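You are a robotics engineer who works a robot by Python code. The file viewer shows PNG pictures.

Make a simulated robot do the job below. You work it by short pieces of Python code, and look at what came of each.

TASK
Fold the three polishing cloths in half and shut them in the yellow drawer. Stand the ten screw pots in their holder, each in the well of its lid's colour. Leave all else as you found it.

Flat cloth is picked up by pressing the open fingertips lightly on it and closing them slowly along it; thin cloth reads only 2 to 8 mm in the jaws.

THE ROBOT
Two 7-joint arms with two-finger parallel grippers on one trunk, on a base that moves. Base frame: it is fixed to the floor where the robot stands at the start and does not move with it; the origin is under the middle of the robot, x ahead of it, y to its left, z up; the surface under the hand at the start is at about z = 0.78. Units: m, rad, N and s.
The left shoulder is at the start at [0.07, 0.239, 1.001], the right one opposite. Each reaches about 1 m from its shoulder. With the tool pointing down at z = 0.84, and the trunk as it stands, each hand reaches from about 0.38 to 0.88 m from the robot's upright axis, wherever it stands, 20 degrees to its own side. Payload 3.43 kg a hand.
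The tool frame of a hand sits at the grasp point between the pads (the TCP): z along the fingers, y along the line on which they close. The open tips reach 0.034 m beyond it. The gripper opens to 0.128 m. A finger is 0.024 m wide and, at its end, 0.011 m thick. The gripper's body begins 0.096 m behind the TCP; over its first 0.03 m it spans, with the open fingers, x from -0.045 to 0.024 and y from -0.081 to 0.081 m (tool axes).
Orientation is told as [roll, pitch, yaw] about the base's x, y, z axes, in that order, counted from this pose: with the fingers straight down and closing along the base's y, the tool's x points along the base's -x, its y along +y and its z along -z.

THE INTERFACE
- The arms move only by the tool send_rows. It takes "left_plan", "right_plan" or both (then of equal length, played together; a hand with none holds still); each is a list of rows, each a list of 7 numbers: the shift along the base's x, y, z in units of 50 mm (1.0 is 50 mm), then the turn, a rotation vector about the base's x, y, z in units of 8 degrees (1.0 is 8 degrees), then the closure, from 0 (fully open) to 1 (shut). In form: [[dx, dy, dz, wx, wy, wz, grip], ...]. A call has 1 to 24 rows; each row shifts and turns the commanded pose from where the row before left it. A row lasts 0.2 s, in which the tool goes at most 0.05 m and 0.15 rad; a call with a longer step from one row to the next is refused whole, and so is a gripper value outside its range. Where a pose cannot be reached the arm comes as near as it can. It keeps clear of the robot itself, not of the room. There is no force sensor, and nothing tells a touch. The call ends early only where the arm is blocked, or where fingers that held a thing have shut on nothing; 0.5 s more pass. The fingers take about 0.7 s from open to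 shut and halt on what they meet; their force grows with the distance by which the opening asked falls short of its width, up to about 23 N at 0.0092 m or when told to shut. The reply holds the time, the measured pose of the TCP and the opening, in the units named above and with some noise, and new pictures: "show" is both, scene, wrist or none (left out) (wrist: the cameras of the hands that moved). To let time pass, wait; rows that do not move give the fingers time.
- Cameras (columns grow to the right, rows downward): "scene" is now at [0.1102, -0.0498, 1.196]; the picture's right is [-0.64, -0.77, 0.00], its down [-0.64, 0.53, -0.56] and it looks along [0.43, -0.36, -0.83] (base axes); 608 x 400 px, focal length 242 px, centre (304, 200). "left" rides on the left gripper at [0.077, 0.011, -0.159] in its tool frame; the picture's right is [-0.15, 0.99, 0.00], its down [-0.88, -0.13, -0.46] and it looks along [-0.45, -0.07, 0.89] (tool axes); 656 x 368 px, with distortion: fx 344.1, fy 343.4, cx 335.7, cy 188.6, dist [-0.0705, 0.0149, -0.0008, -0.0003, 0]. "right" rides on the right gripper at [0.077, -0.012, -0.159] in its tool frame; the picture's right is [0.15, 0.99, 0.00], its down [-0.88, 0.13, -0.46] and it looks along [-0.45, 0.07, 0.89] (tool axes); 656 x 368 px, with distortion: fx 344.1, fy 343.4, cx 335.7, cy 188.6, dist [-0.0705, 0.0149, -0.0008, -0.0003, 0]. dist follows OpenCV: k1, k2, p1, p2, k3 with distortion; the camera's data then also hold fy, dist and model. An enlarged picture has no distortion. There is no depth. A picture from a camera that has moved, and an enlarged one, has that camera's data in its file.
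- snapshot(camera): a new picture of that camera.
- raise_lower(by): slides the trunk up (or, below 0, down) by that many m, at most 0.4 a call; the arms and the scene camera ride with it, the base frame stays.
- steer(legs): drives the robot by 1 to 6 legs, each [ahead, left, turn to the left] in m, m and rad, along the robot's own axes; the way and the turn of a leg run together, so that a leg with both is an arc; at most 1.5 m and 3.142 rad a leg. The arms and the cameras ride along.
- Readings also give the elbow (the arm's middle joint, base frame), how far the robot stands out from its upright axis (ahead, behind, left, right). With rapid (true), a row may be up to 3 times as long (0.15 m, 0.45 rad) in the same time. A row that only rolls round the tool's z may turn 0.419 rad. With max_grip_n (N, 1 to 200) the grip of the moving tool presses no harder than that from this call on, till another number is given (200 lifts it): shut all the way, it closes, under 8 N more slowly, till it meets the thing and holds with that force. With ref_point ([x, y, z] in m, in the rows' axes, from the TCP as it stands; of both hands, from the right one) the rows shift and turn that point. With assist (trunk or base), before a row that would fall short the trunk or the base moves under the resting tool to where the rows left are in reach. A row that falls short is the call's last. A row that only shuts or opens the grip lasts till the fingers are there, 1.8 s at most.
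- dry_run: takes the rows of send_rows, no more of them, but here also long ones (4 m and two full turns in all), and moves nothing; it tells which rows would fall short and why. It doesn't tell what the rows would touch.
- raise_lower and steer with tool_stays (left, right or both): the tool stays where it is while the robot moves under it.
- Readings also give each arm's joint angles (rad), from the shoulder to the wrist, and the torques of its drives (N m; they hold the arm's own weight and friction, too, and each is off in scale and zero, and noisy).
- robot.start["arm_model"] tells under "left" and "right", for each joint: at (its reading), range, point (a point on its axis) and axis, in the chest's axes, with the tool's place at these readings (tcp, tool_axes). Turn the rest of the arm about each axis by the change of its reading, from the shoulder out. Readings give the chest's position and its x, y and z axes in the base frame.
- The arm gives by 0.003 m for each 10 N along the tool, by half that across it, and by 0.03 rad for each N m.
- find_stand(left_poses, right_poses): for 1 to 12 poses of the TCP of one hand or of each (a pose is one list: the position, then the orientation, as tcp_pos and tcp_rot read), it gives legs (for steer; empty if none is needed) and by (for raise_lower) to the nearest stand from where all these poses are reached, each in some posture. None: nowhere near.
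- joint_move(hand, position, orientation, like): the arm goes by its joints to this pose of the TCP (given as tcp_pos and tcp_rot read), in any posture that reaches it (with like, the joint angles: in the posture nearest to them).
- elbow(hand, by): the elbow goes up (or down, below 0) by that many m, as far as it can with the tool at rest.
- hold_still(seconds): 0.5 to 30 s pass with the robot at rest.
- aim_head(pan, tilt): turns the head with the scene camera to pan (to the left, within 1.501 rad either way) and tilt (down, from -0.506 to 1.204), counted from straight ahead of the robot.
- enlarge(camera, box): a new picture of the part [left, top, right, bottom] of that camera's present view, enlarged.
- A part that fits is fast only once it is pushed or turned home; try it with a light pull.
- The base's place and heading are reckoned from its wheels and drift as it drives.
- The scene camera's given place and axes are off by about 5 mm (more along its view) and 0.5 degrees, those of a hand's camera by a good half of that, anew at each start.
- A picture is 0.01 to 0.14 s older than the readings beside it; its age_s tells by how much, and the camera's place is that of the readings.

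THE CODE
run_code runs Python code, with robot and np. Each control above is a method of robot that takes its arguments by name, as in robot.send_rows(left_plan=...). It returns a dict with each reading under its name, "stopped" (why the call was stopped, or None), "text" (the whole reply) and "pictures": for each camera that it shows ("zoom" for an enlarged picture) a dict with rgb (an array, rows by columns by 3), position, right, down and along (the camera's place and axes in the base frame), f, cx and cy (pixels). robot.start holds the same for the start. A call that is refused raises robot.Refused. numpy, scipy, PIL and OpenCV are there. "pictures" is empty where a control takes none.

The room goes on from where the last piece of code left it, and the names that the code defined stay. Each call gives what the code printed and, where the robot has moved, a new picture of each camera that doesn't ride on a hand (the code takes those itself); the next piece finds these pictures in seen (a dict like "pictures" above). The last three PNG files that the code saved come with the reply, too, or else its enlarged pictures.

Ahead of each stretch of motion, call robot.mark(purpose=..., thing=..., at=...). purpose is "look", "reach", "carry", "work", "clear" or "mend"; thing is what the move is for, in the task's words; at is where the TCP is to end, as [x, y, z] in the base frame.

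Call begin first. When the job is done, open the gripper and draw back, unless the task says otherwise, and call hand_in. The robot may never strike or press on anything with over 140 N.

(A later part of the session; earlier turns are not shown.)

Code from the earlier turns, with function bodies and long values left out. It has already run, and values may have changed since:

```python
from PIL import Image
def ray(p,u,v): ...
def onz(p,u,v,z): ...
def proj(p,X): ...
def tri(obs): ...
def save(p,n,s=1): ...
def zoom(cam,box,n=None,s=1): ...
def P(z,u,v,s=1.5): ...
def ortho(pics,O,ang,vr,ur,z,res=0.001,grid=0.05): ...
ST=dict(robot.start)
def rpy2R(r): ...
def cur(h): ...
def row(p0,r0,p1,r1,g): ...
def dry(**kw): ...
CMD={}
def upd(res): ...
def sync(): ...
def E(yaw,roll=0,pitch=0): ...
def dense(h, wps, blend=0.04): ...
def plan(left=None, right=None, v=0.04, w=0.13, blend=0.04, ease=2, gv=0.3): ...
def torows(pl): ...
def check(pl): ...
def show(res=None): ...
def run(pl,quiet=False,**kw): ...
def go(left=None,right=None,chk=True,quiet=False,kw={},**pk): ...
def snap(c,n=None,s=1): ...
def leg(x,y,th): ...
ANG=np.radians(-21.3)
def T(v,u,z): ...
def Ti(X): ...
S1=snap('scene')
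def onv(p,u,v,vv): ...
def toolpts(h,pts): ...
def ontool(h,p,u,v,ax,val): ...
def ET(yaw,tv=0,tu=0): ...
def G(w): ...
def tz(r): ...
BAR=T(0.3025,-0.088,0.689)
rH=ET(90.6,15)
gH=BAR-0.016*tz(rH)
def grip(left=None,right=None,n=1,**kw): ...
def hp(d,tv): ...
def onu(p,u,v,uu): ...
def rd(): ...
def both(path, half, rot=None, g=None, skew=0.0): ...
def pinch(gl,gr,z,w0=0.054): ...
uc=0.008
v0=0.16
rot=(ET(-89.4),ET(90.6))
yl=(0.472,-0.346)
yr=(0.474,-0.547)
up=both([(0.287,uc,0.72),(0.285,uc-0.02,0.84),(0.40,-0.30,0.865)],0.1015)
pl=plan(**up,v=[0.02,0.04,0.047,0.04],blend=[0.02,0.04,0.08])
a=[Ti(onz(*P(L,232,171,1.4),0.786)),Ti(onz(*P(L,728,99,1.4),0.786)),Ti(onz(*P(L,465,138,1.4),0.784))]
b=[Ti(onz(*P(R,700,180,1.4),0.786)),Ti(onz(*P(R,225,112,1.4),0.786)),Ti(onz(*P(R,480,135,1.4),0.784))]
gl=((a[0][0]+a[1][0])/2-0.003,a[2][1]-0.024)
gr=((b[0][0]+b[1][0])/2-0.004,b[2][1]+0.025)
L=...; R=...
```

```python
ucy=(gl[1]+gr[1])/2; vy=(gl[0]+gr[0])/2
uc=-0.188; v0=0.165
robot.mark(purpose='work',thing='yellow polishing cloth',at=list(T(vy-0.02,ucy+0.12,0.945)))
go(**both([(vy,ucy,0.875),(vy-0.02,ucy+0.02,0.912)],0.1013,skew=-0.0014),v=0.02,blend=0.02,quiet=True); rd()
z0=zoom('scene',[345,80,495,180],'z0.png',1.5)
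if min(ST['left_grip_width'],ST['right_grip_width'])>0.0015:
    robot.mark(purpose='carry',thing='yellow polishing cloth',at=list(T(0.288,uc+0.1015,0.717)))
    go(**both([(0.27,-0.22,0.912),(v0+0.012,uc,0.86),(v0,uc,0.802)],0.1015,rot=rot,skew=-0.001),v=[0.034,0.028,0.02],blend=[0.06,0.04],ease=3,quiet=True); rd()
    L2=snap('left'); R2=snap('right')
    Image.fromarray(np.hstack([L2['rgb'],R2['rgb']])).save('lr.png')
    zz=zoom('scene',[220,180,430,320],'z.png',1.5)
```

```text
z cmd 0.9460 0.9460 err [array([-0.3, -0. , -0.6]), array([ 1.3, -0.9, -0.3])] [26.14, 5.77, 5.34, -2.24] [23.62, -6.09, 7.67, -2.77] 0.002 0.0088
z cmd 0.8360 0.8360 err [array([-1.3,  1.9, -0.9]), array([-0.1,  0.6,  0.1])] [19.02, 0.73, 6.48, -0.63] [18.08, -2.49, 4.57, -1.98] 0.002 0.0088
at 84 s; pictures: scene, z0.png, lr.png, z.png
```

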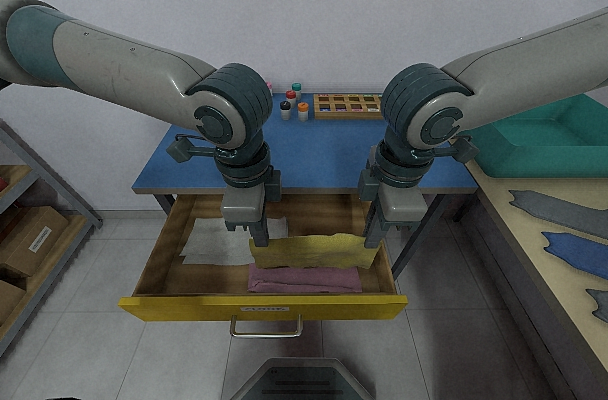

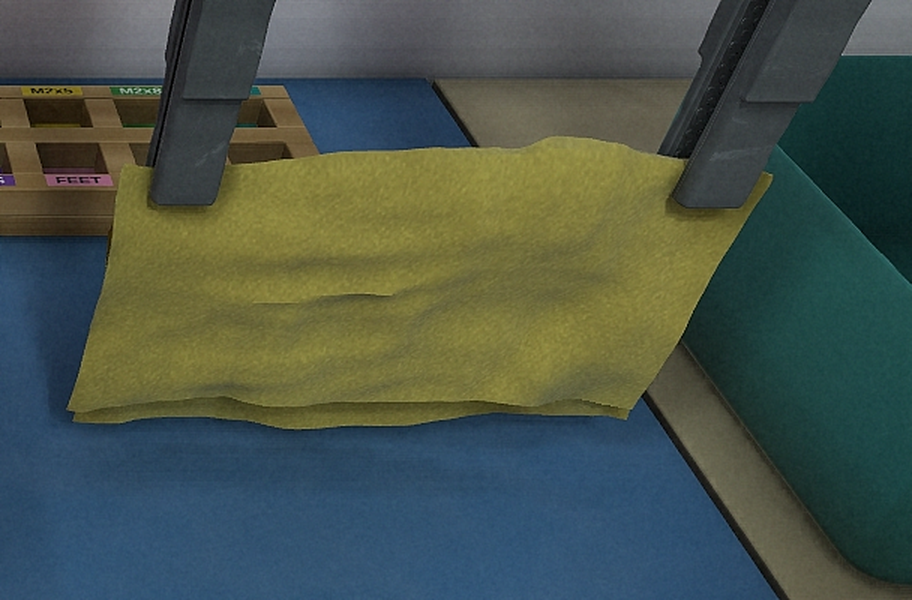

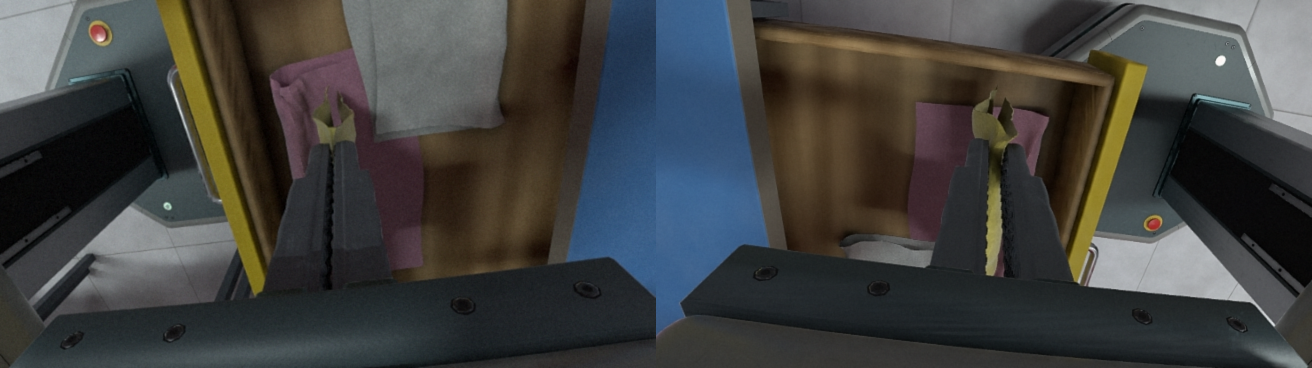

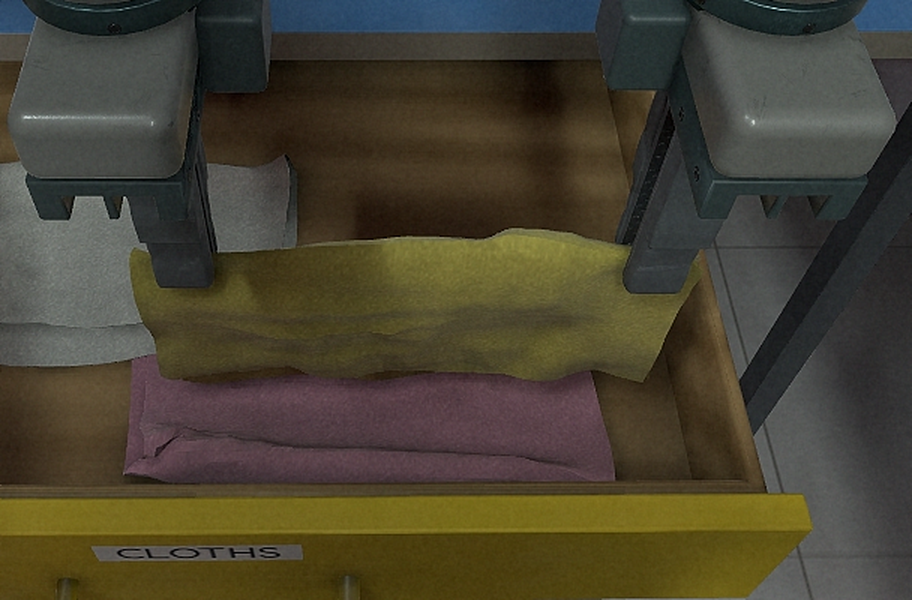

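```python
robot.mark(purpose='carry',thing='yellow polishing cloth',at=list(T(0.29,uc+0.1015,0.718)))
go(**both([(v0+0.006,uc,0.784),(0.208,uc,0.764),(0.245,uc,0.73),(0.272,uc,0.70),(0.29,uc,0.684)],0.1015,rot=rot,skew=-0.001),v=[0.016,0.018,0.018,0.018,0.015],blend=0.02,quiet=True); rd()
L2=snap('left'); R2=snap('right')
Image.fromarray(np.hstack([L2['rgb'],R2['rgb']])).save('lr.png')
zz=zoom('scene',[220,180,430,320],'z.png',1.5)
```

```text
z cmd 0.7180 0.7180 err [array([-0.7,  0.7, -0.8]), array([0.5, 0. , 0.1])] [22.63, 1.07, 7.98, 0.34] [22.38, -1.45, 5.82, -0.98] 0.002 0.0088
at 87 s; pictures: scene, lr.png, z.png
```

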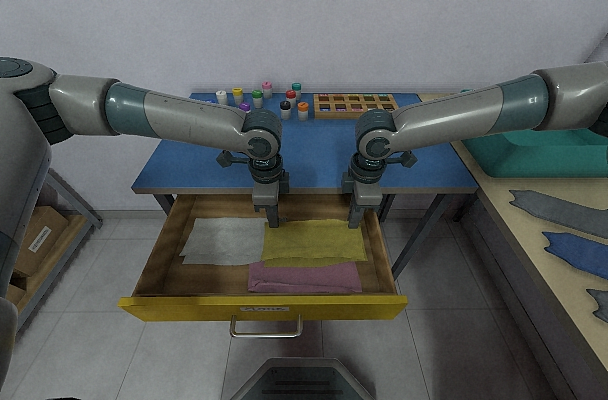

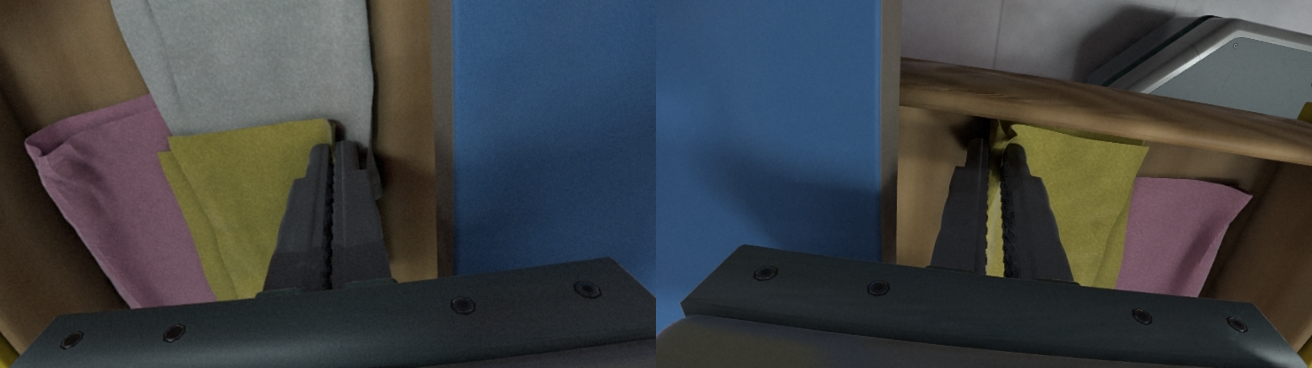

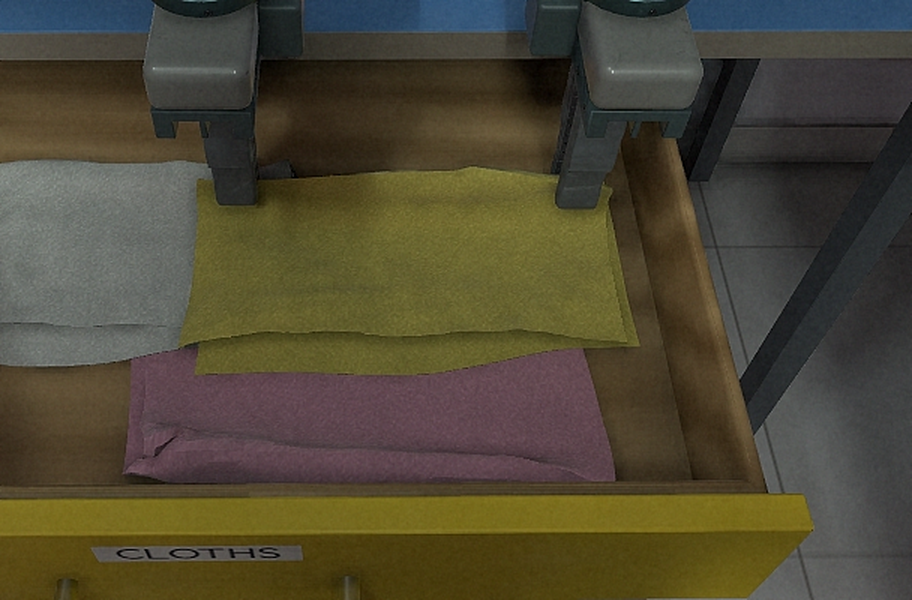

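```python
robot.mark(purpose='clear',thing='yellow polishing cloth',at=list(T(0.24,uc-0.1015,0.85)))
grip(left=G(0.03),right=G(0.03))
go(left=[(T(0.289,uc+0.1015,0.76),),(T(0.285,uc+0.11,0.85),),(T(0.28,0.06,0.90),)],
   right=[(T(0.291,uc-0.1015,0.76),),(T(0.28,uc-0.1015,0.83),),(T(0.22,uc-0.09,0.85),)],v=[0.02,0.04,0.04],blend=0.03)
L2=snap('left'); R2=snap('right')
Image.fromarray(np.hstack([L2['rgb'],R2['rgb']])).save('lr.png')
zz=zoom('scene',[165,190,385,320],'z.png',1.5)
o=ortho([zz],(0,0),ANG,(0.08,0.35),(-0.35,0.17),0.675,res=0.0005,grid=0.05)
Image.fromarray(o).save('o.png')
```

```text
left tcp [ 0.2837 -0.0464  0.8994] rpy [  -0.2    0.1 -110.6] err mm [ 1.  -0.6 -0.6] w 0.03 q [1.951, 0.822, -1.66, 2.084, 1.887, -1.613, -0.307] tau [19.75, -3.09, 8.31, -1.51, -0.13, -0.18, 0.08]
right tcp [ 0.105  -0.3398  0.8498] rpy [ 0.  -0.1 69.3] err mm [ 1.  -0.9 -0.2] w 0.0298 q [2.016, 0.578, -1.82, 2.257, 1.861, -1.342, 0.023] tau [20.1, -2.28, 7.31, -2.9, -0.12, -0.05, 0.01]
t 90.4 base [-0.2625, -0.0752, -0.367] chest [-0.2597, -0.0757, 0.9993]
at 90 s; pictures: scene, lr.png, z.png, o.png
```

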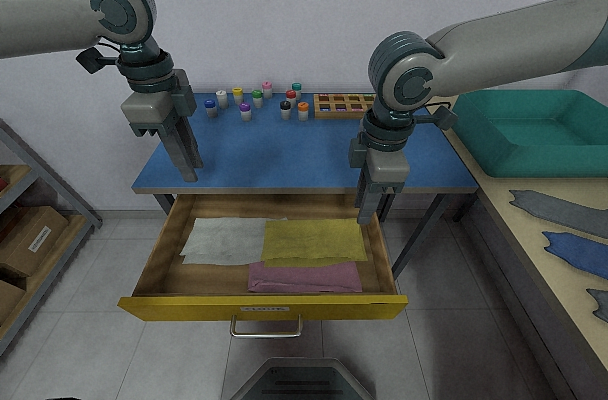

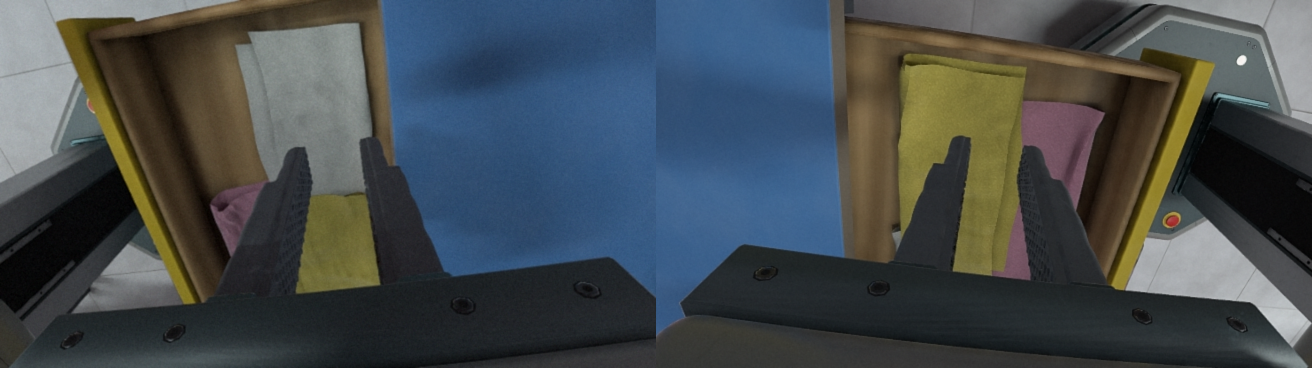

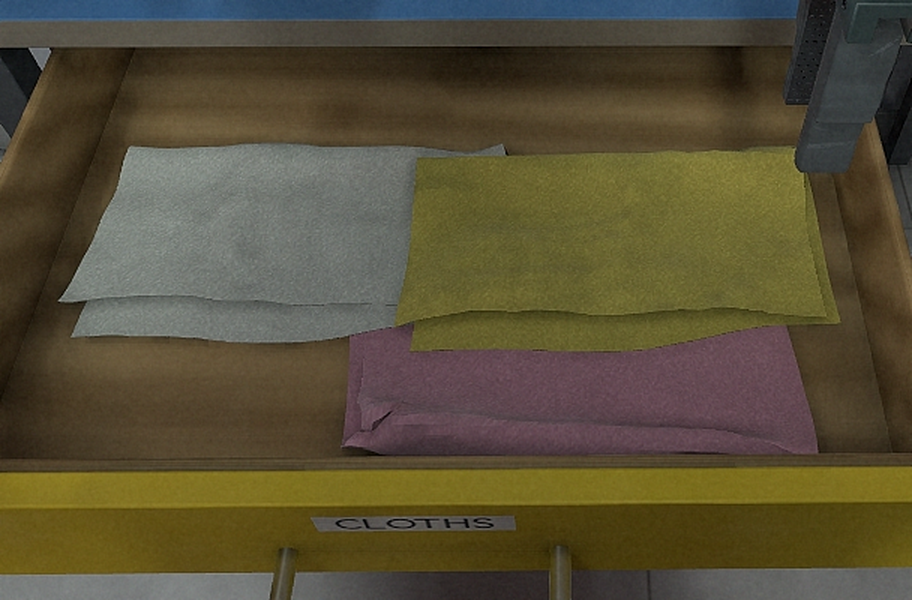

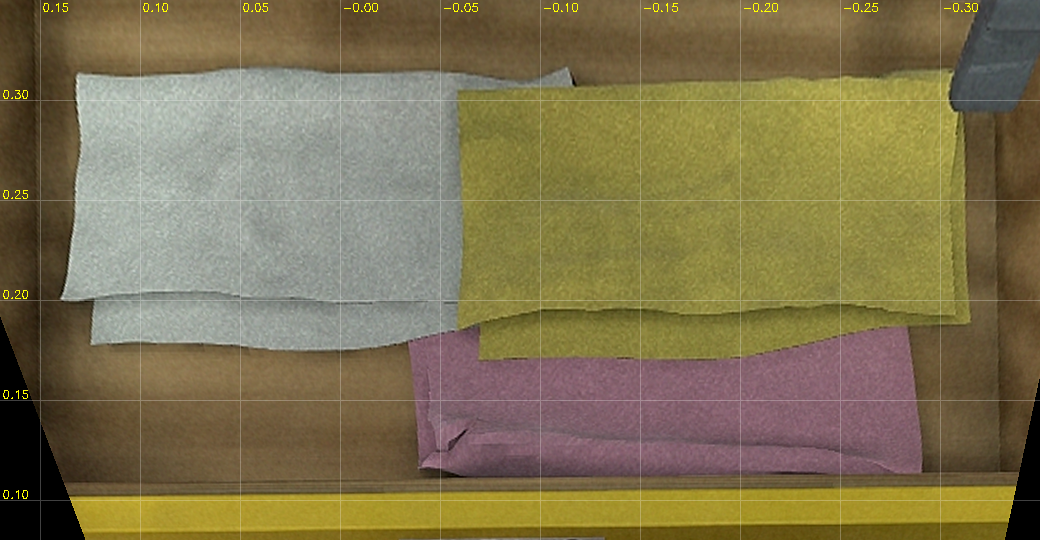

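```python
zl_=zoom('left',[180,165,320,265],'zl.png',1.5)
zr_=zoom('right',[340,85,480,225],'zr.png',1.5)
zs_=zoom('scene',[240,262,300,300],'zs.png',1.5)
```

```text
at 90 s; pictures: zl.png, zr.png, zs.png
```

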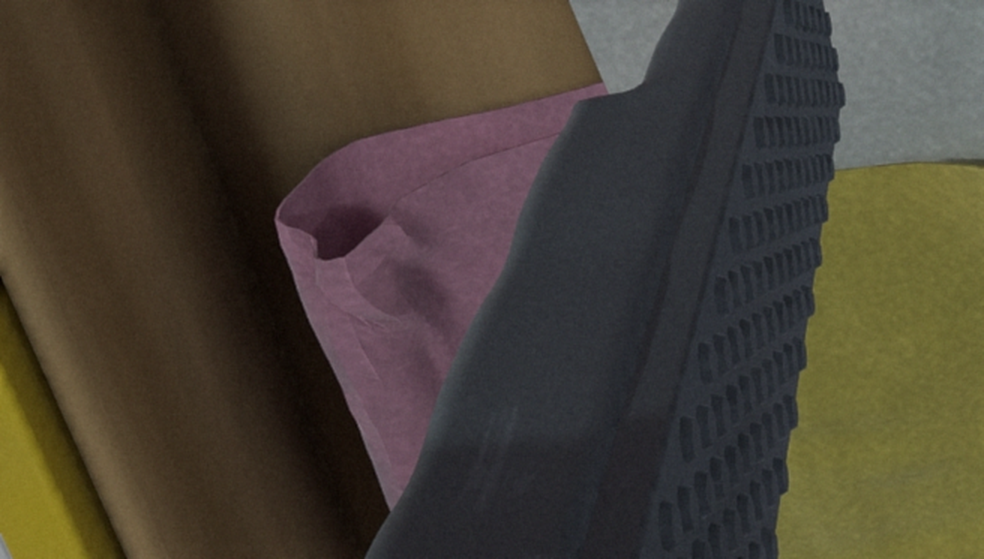

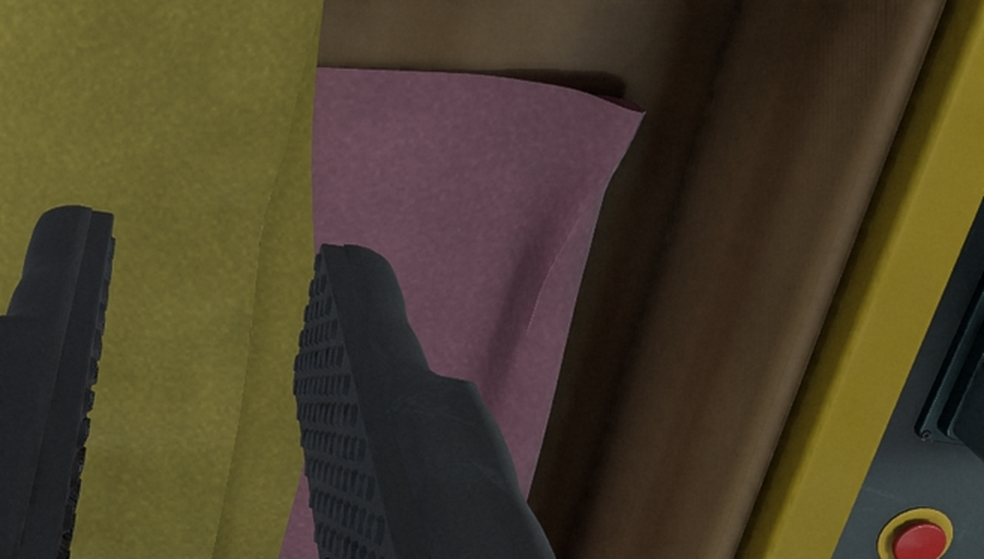

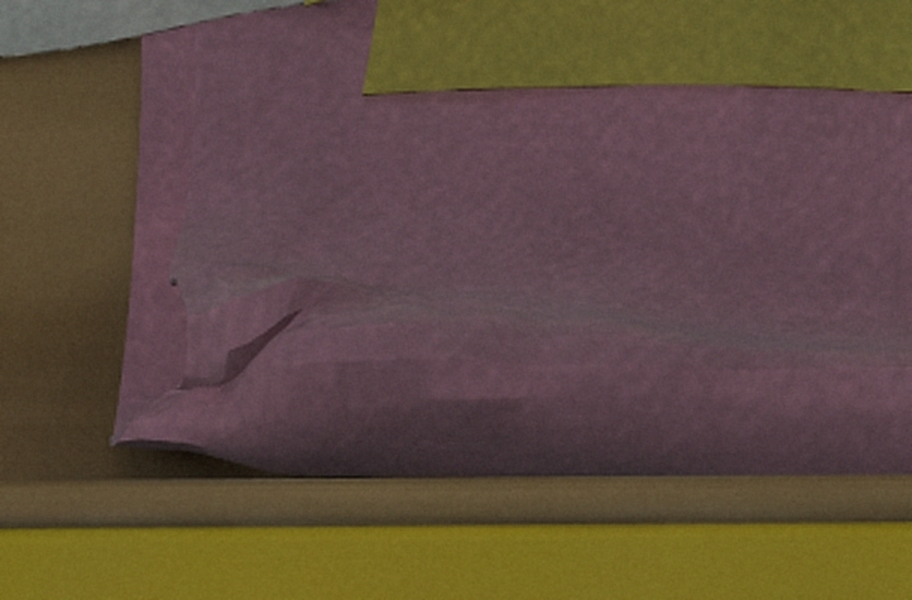

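```python
for a,b in [((277,217),(112,441)),((322,259),(180,387)),((388,220),(173,282))]:
    X,e=tri([P(zl_,*a),P(zs_,*b)]); print(Ti(X),e)
X,e=tri([P(zr_,645,112),P(zz,818,452)]); print(Ti(X),e)
X,e=tri([(L2,236,45),P(zz,71,337)]); print('white bottom corner',Ti(X),e)
X,e=tri([(L2,248,31),P(zz,58,301)]); print('white top corner',Ti(X),e)
X,e=tri([(L2,359,22),P(zz,129,146)]); print('white fold corner',Ti(X),e)
```

```text
[ 0.1091 -0.0459  0.6967] [0.0017 0.0017]
[ 0.1164 -0.0555  0.6993] [0.0028 0.0028]
[ 0.1325 -0.0506  0.6952] [0.0018 0.0018]
[ 0.1118 -0.2887  0.6822] [0.0004 0.0004]
white bottom corner [0.1804 0.1253 0.6711] [0.0015 0.0015]
white top corner [0.1986 0.1365 0.6791] [0.0009 0.0009]
white fold corner [0.3116 0.1291 0.6783] [0.0011 0.0011]
at 90 s; pictures: none, as the robot has not moved
```

```python
robot.mark(purpose='work',thing='pink polishing cloth',at=list(T(0.118,-0.062,0.679+0.034)))
go(right=[(T(0.135,-0.075,0.81),None,G(0.012)),(T(0.127,-0.062,0.71+0.034),),(T(0.119,-0.062,0.679+0.034),)],v=[0.04,0.03,0.012],blend=[0.05,0.01],quiet=True); rd()
R2=snap('right','r.png',1.4)
robot.mark(purpose='reach',thing='yellow drawer',at=list(hp(0.275,0)[0]))
hb=hp(0.275,0)[0]
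go(right=[(T(0.118,-0.063,0.76),),(T(0.10,-0.07,0.815),),(hb+[0,0,0.10],None,G(0.028))],v=[0.02,0.03,0.03],blend=[0.02,0.03])
R3=snap('right','r2.png',1.4)
zl_=zoom('left',[180,165,320,265],'zl.png',1.5)
print(proj(R3,[BAR+T(-0.275,-0.003,0)])*1.4)
```

```text
z cmd 0.9000 0.7130 err [array([ 1.1,  0.3, -0.9]), array([ 1.4, -0.7, -0.2])] [19.22, -2.75, 8.63, -1.51] [20.11, 1.83, 6.43, -0.2] 0.03 0.013
left tcp [ 0.2838 -0.0459  0.8991] rpy [  -0.2    0.1 -110.6] err mm [ 1.1 -0.1 -0.9] w 0.03 q [1.95, 0.82, -1.66, 2.084, 1.887, -1.613, -0.305] tau [19.04, -3.14, 8.62, -1.79, -0.14, -0.07, 0.13]
right tcp [-0.007  -0.0964  0.8045] rpy [-0.2 -0.2 69.3] err mm [ 0.4 -1.6 -0.5] w 0.0284 q [2.007, -0.113, -1.693, 2.377, 1.758, -1.147, 0.85] tau [15.78, 4.06, 5.28, -2.43, -0.1, 0.1, -0.03]
t 96.0 base [-0.2625, -0.0752, -0.367] chest [-0.2596, -0.0744, 0.9998]
[[472.576  169.7466]]
at 96 s; pictures: scene, r.png, r2.png, zl.png
```

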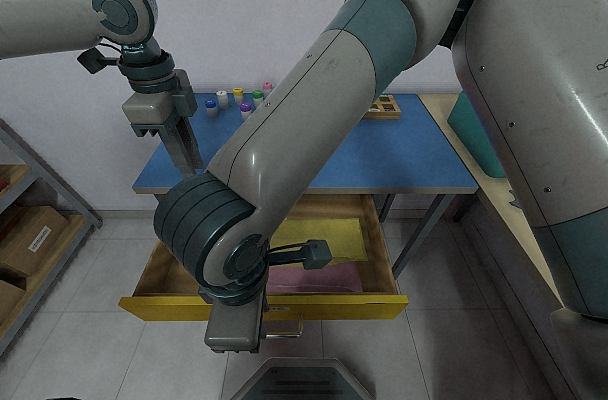

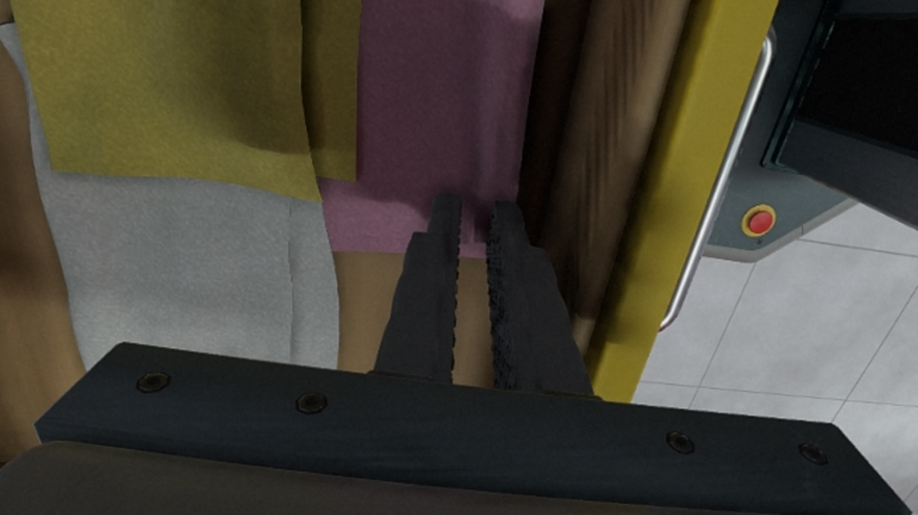

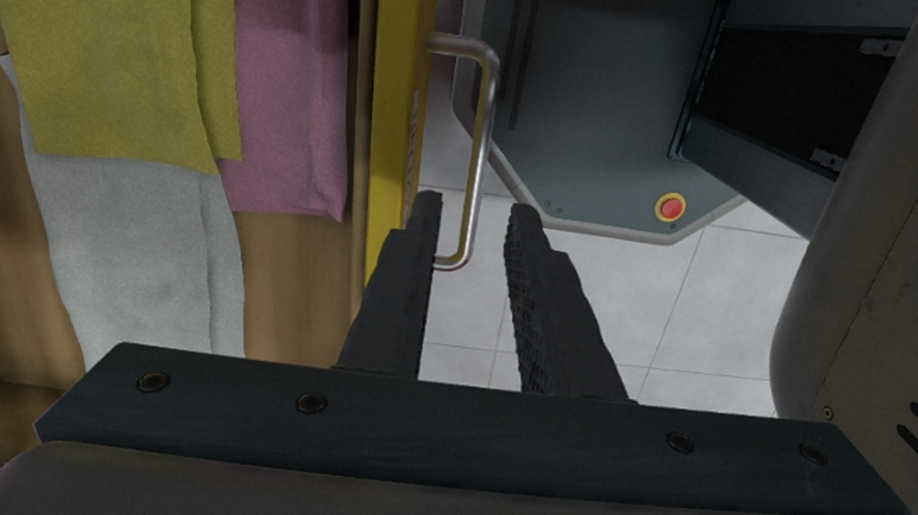

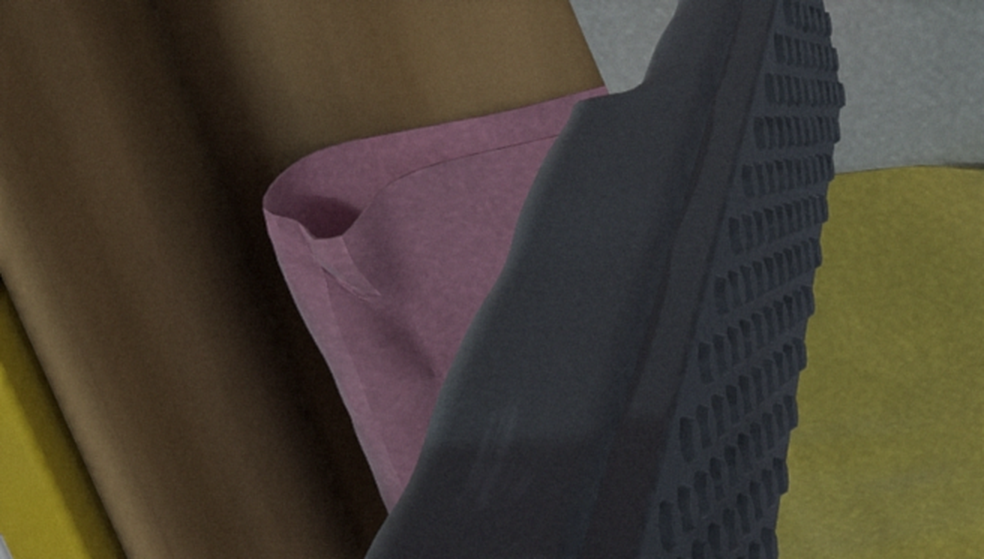

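```python
X,e=tri([P(zl_,264,207),P(R3,341,221,1.4)]); print('pink fold end',Ti(X),e)
robot.mark(purpose='reach',thing='yellow drawer',at=list(hb))
go(right=[(hb,None,G(0.028))],v=0.028,quiet=True)
grip(right=1.0); print(ST['right_grip_width'])
robot.mark(purpose='work',thing='yellow drawer',at=list(hp(-0.007,15)[0]))
go(right=[hp(0.17,0),hp(0.03,15),hp(-0.007,15)],v=[0.025,0.025,0.012],ease=3)
print(np.round(Ti(cur('right')[0]-CMD['right'][0])*1000,1), 'bar now',Ti(cur('right')[0]+0.016*tz(cur('right')[1])))
R3=snap('right','r2.png',1.4)
```

```text
pink fold end [ 0.1033 -0.0473  0.6889] [0.0009 0.0009]
0.0098
left tcp [ 0.2833 -0.0454  0.8993] rpy [  -0.1    0.1 -110.6] err mm [ 0.6  0.4 -0.7] w 0.03 q [1.948, 0.82, -1.662, 2.084, 1.885, -1.611, -0.305] tau [19.33, -2.96, 8.69, -1.9, -0.03, -0.11, 0.11]
right tcp [ 0.248  -0.1904  0.7046] rpy [-14.   -0.1  70.1] err mm [-4.6  2.4  0.1] w 0.0098 q [1.88, 0.005, -2.094, 1.902, 1.447, -1.049, 0.326] tau [26.3, 6.77, 1.95, -8.82, -2.82, -2.41, 0.37]
t 101.5 base [-0.2625, -0.0751, -0.367] chest [-0.2604, -0.0739, 1.0004]
[-5.1  0.6  0.1] bar now [ 0.3041 -0.0872  0.6891]
at 101 s; pictures: scene, r2.png
```

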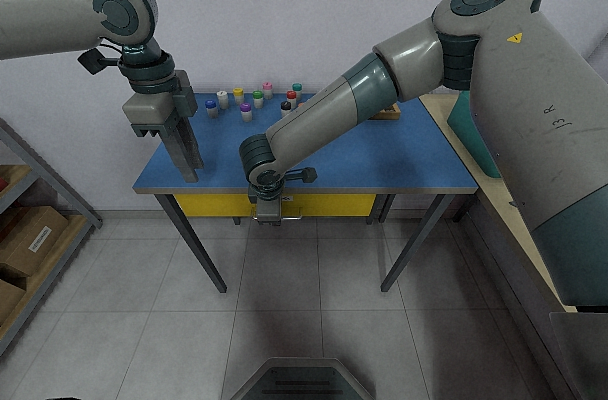

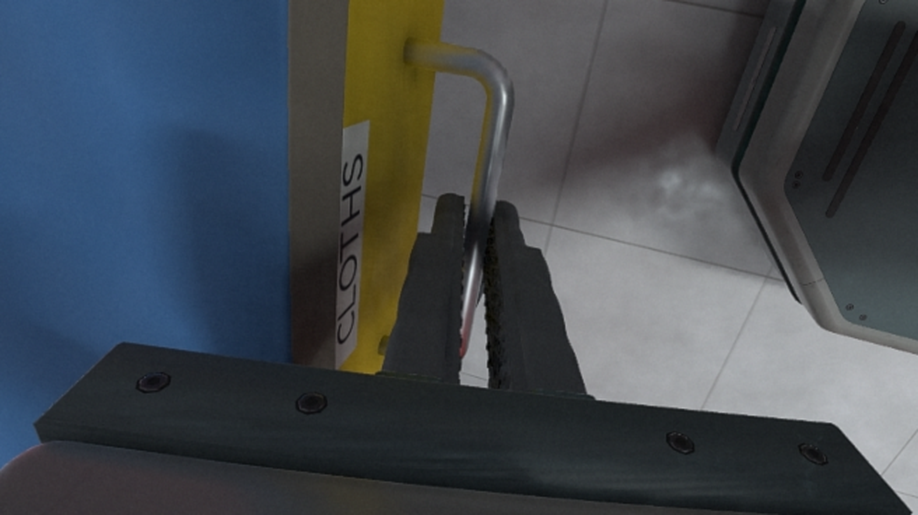

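```python
robot.mark(purpose='clear',thing='yellow drawer',at=list(gH-0.12*tz(rH)))
run({'right':[(gH,rH,G(0.028))]*2},quiet=True)
RP=ET(0,18)
dv,du=0.20,0.145
go(right=[(gH-0.11*tz(rH),rH,G(0.028)),(T(0.32,-0.18,0.91),ET(50,16),G(0.035)),(T(0.62-dv,-0.14-du,0.95),RP,G(0.044))],
   left=[(T(0.275,0.09,0.905),),(T(0.23,0.2,0.92),ET(-70)),(T(0.20,0.27,0.93),ET(-50))],v=[0.03,0.045,0.045],blend=[0.03,0.06])
tests=[(0.651,0.138),(0.713,0.115),(0.79,-0.031),(0.635,-0.158),(0.745,-0.43),(0.69,-0.22)]
poses=[]
for v,u in tests: poses+=[(T(v-dv,u-du,0.92),RP),(T(v-dv,u-du,0.845),RP)]
print(dry(right=poses)['text'])
zH2=zoom('scene',[225,170,335,240],'zH.png',1.5)
```

```text
left tcp [0.2855 0.1783 0.9287] rpy [ -0.1  -0.2 -71.2] err mm [ 1.1 -0.6 -1.3] w 0.03 q [2.079, 1.346, -1.642, 2.143, 1.902, -1.857, -0.035] tau [10.64, -9.09, 8.06, -1.33, 0.02, 0.0, 0.12]
right tcp [ 0.2891 -0.4194  0.9495] rpy [ -0.2 -17.9 -21.3] err mm [ 1.3 -1.3 -0.5] w 0.0438 q [2.246, 0.469, -2.054, 1.784, 1.834, -1.213, 1.194] tau [22.07, -3.85, 6.31, -5.42, -0.53, 0.19, 0.09]
t 106.6 base [-0.2625, -0.0752, -0.367] chest [-0.2599, -0.0746, 1.0002]
every row is in reach
at 107 s; pictures: scene, zH.png
```

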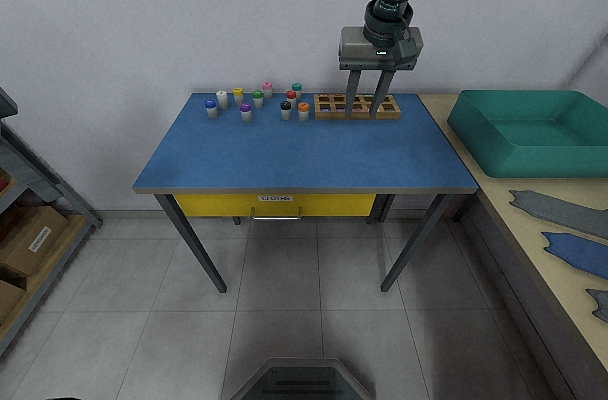

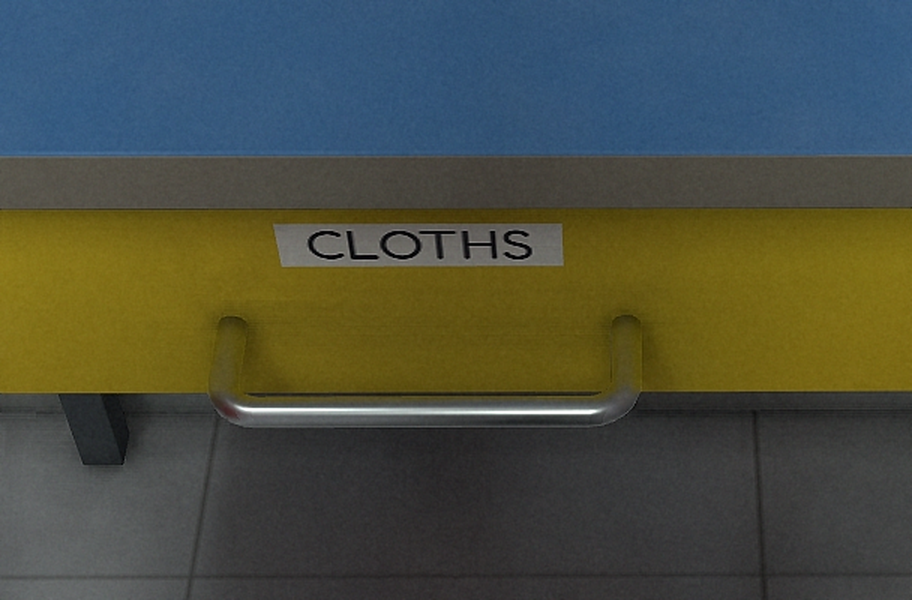

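```python
x,y,th=ST['robot x, y, heading']; b=np.array([x,y,0])+T(dv,du,0)
robot.mark(purpose='reach',thing='screw pots',at=list(T(0.62,-0.14,0.95)))
res=upd(robot.steer(legs=[leg(b[0],b[1],th)])); sync(); print(res['stopped']); show()
print(Ti(cur('right')[0]))
RA=snap('right','r.png',1.5)
SA=snap('scene')
zS=zoom('scene',[200,60,520,200],'z.png',1.5)
```

```text
None
left tcp [0.5223 0.2483 0.9283] rpy [ -0.2  -0.2 -71. ] err mm [0. 0. 0.] w 0.03 q [2.079, 1.346, -1.642, 2.143, 1.904, -1.857, -0.033] tau [11.74, -7.96, 8.41, -0.98, 0.0, -0.17, 0.1]
right tcp [ 0.528  -0.3487  0.9489] rpy [ -0.3 -17.8 -21.1] err mm [0. 0. 0.] w 0.0438 q [2.246, 0.468, -2.054, 1.784, 1.834, -1.213, 1.194] tau [22.46, -2.18, 6.22, -5.47, -0.56, 0.06, 0.06]
t 108.8 base [-0.023, -0.0011, -0.365] chest [-0.0222, -0.0059, 1.0001]
[ 0.6186 -0.1331  0.9489]
at 109 s; pictures: scene, r.png, z.png
```

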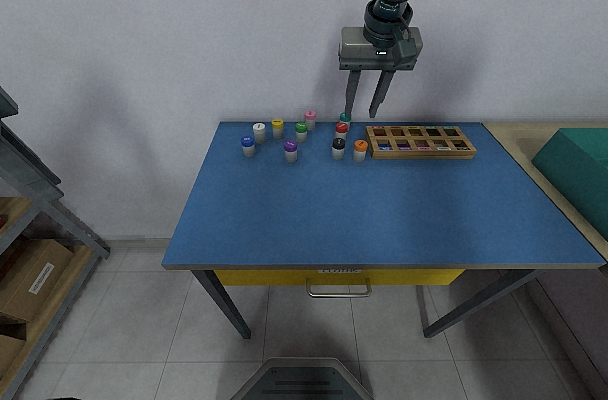

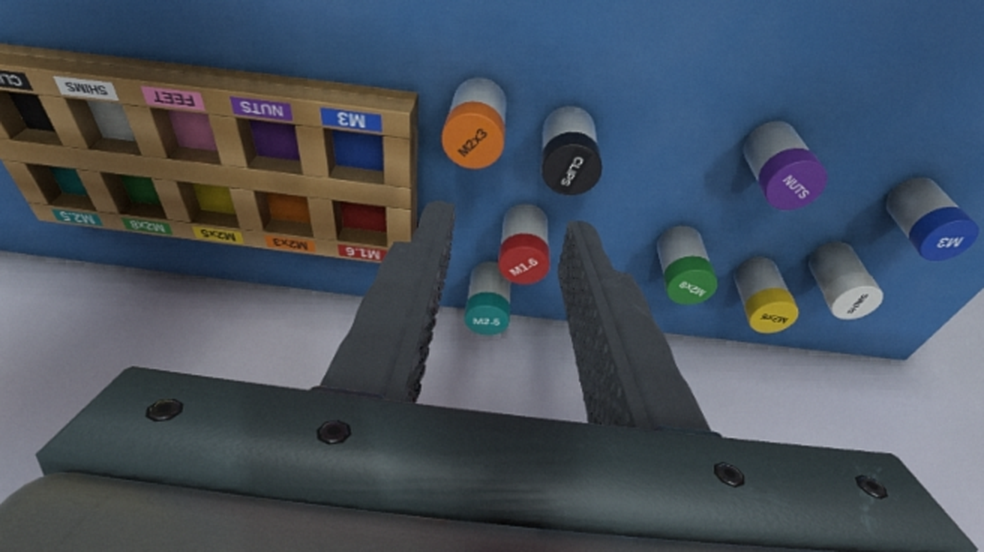

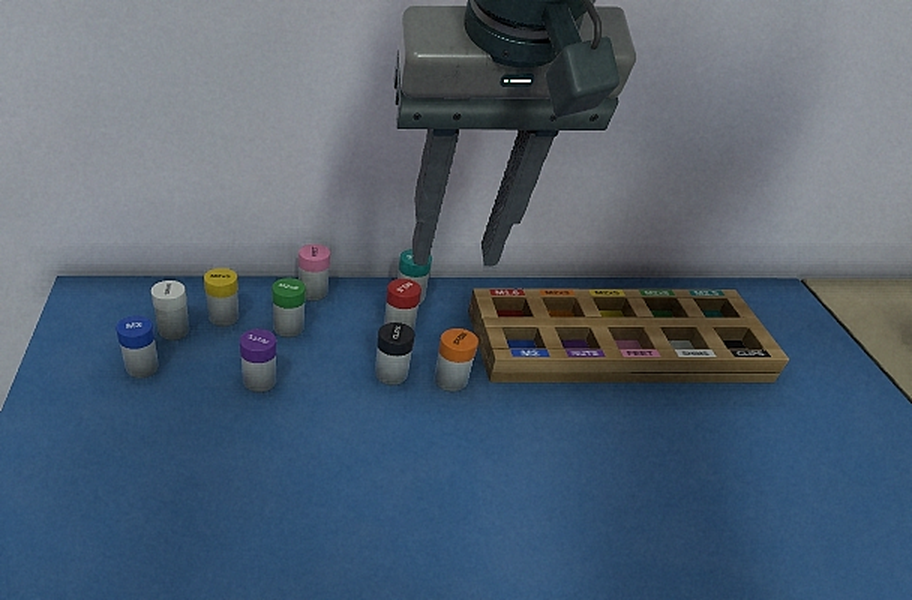

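```python
zRa=zoom('right',[110,45,410,230],'z1.png',1.6)
zSa=zoom('scene',[325,105,430,175],'z2.png',1.6)
zRb=zoom('right',[400,60,656,240],'z3.png',1.6)
print(zRa['rgb'].shape,Ti(zRa['position']),Ti(zSa['position']))
```

```text
(373, 656, 3) [ 0.4969 -0.1436  1.0767] [ 0.1129 -0.0122  1.2053]
at 109 s; pictures: z1.png, z2.png, z3.png
```

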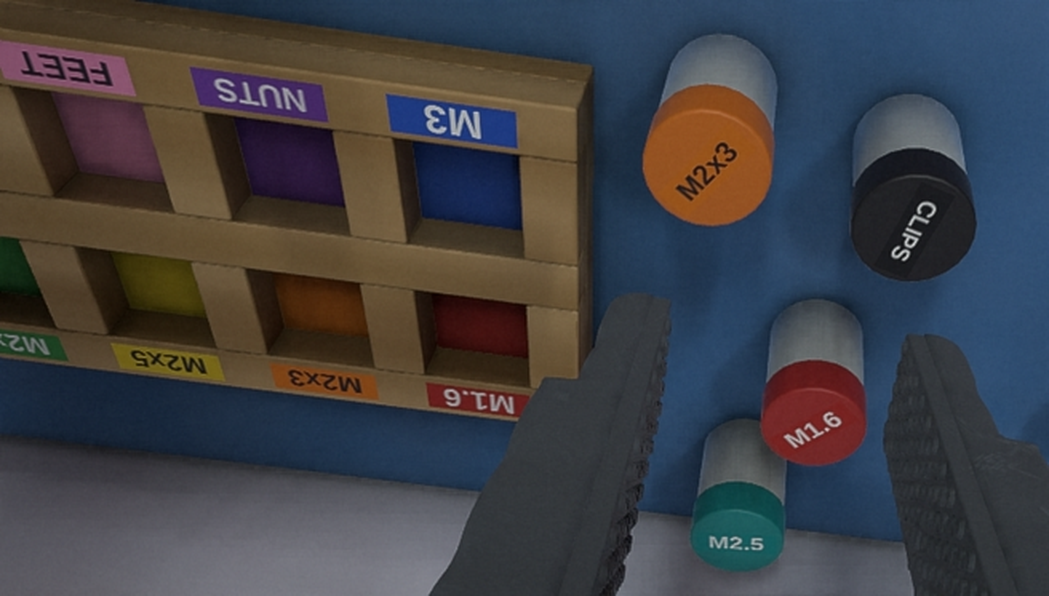

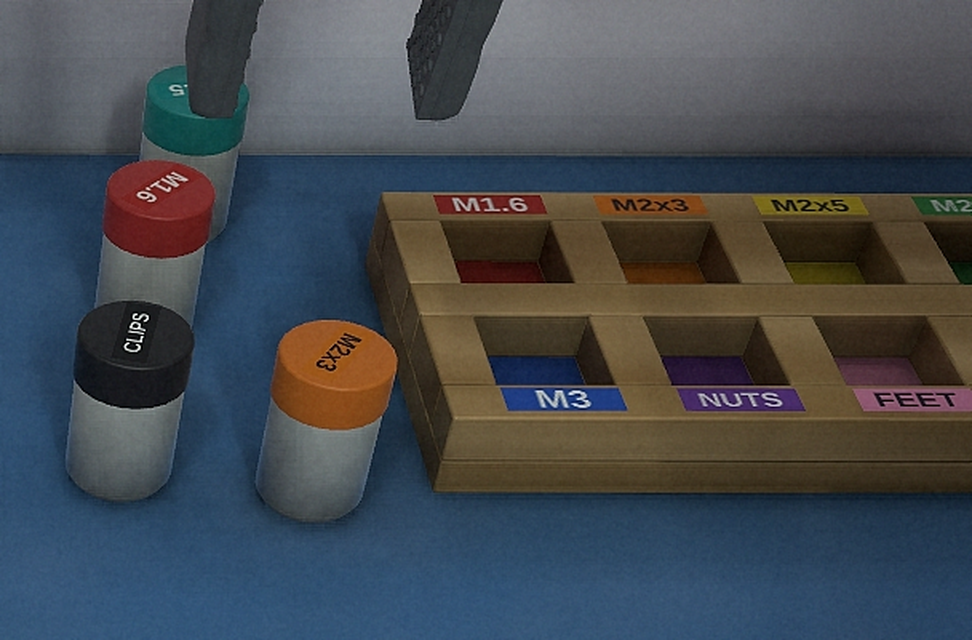

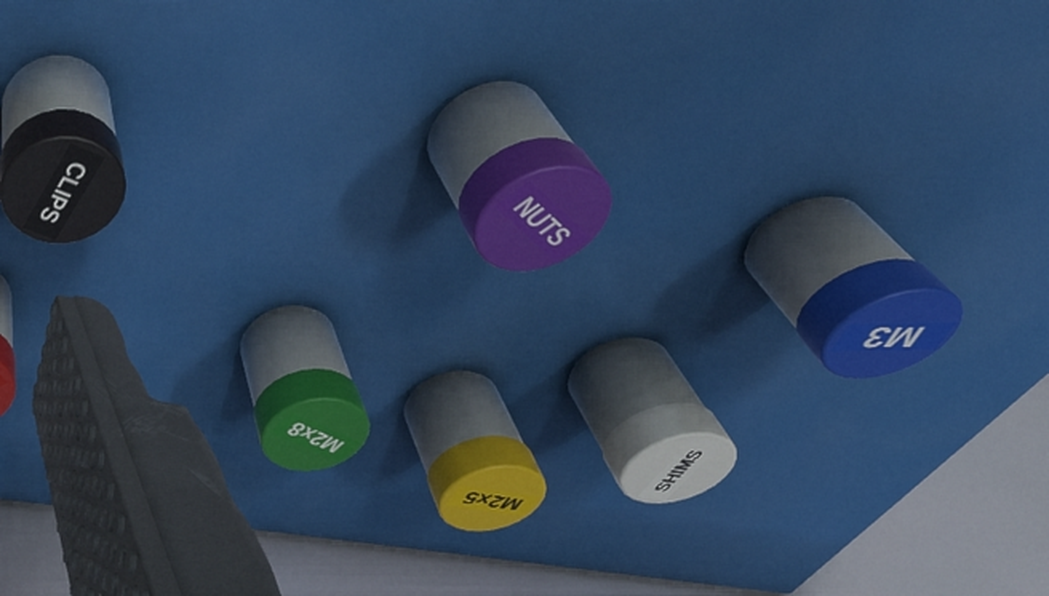

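```python
from scipy.optimize import least_squares
ZT=0.780
def fitpots(z,obs,s=1.6):
    ks=list(obs)
    def f(x):
        r,H=x[:2]; e=[]
        for i,k in enumerate(ks):
            c=x[2+2*i:4+2*i]
            for (u,v) in obs[k][:-1]:
                e.append(np.linalg.norm(Ti(onz(*P(z,u,v,s),ZT+H))[:2]-c)-r)
            e.append(np.linalg.norm(Ti(onz(*P(z,*obs[k][-1],s),ZT))[:2]-c)-(r-0.001))
        return np.array(e)
    x0=[0.015,0.05]
    for k in ks: x0+=list((Ti(onz(*P(z,*obs[k][1],s),0.83))[:2]+Ti(onz(*P(z,*obs[k][2],s),0.83))[:2])/2)
    r=least_squares(f,x0); print('r,H',r.x[:2],'rms',np.std(r.fun))
    return {k:r.x[2+2*i:4+2*i] for i,k in enumerate(ks)}
print(fitpots(zRa,{'orange':[(712,225),(643,165),(775,160),(722,35)],'black':[(915,281),(851,222),(976,222),(907,95)],'red':[(813,465),(762,420),(866,420),(817,300)],'teal':[(738,571),(692,535),(785,535),(745,420)]}))
print(fitpots(zSa,{'orange':[(338,320),(276,355),(397,357),(310,521)],'black':[(137,301),(77,335),(194,336),(118,500)]}))
for a,b in [((391,140),(617,385)),((519,153),(496,386)),((524,257),(476,317)),((407,243),(588,316)),((414,291),(574,284)),((527,305),(458,285)),((530,387),(441,222)),((427,373),(549,221))]:
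    X,e=tri([P(zRa,*a,1.6),P(zSa,*b,1.6)]); print(Ti(X),e,Ti(onz(*P(zRa,*a,1.6),0.806)),Ti(onz(*P(zSa,*b,1.6),0.806)))
# holder height from front-left vertical edge
b=Ti(onz(*P(zSa,434,491,1.6),ZT)); print('bottom',b,'top',onv(*P(zSa,449,418,1.6),b[0]),'seam',onv(*P(zSa,440,461,1.6),b[0]))
b=Ti(onz(*P(zRa,592,65,1.6),ZT)); print('bottom',b,'top',onv(*P(zRa,577,108,1.6),b[0]))
c=Ti(onz(*P(zSa,520,317,1.6),0.806)); print('floor',onv(*P(zSa,520,356,1.6),c[0]))
```

```text
r,H [0.0169 0.0463] rms 0.00018911291542186888
{'orange': array([ 0.6404, -0.1519]), 'black': array([ 0.649 , -0.0959]), 'red': array([ 0.7254, -0.1098]), 'teal': array([ 0.7845, -0.1268])}
r,H [0.017  0.0475] rms 0.0001533310759898407
{'orange': array([ 0.6382, -0.1573]), 'black': array([ 0.6471, -0.101 ])}
[ 0.6605 -0.2464  0.8013] [0.0029 0.0029] [ 0.6582 -0.2418  0.806 ] [ 0.654  -0.2466  0.806 ]
[ 0.6563 -0.209   0.8043] [0.0027 0.0027] [ 0.6561 -0.2061  0.806 ] [ 0.6532 -0.2107  0.806 ]
[ 0.6903 -0.2086  0.8052] [0.0033 0.0033] [ 0.691  -0.2054  0.806 ] [ 0.6879 -0.2113  0.806 ]
[ 0.694  -0.2448  0.8026] [0.0029 0.0029] [ 0.6921 -0.2407  0.806 ] [ 0.6887 -0.2458  0.806 ]
[ 0.7127 -0.2447  0.8016] [0.003 0.003] [ 0.7099 -0.2402  0.806 ] [ 0.7057 -0.2452  0.806 ]
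[ 0.7102 -0.2079  0.8031] [0.0026 0.0026] [ 0.709  -0.2049  0.806 ] [ 0.7048 -0.2089  0.806 ]
[ 0.7424 -0.2074  0.8055] [0.0032 0.0032] [ 0.7435 -0.2045  0.806 ] [ 0.7398 -0.2098  0.806 ]
[ 0.7443 -0.2427  0.8043] [0.0032 0.0032] [ 0.7437 -0.239   0.806 ] [ 0.7407 -0.2448  0.806 ]
bottom [ 0.6364 -0.1949  0.78  ] top [ 0.6364 -0.1935  0.807 ] seam [ 0.6364 -0.1943  0.7913]
bottom [ 0.6396 -0.1903  0.78  ] top [ 0.6396 -0.1899  0.8065]
floor [ 0.688  -0.2283  0.7917]
at 109 s; pictures: none, as the robot has not moved
```

```python
print(zRa['f'])
o1=ortho([zRa],(0,0),ANG,(0.61,0.81),(-0.18,-0.07),0.828,res=0.00025,grid=0.01)
o2=ortho([RA,zRa],(0,0),ANG,(0.61,0.81),(-0.31,-0.18),0.8065,res=0.00025,grid=0.01)
Image.fromarray(np.hstack([o1,o2])).save('o.png')
o3=ortho([zRa],(0,0),ANG,(0.61,0.72),(-0.18,-0.07),0.780,res=0.00025,grid=0.01)
o4=ortho([zSa],(0,0),ANG,(0.61,0.72),(-0.18,-0.07),0.780,res=0.00025,grid=0.01)
Image.fromarray(np.hstack([o3,o4])).save('o2.png')
```

```text
667.2
at 109 s; pictures: o.png, o2.png
```

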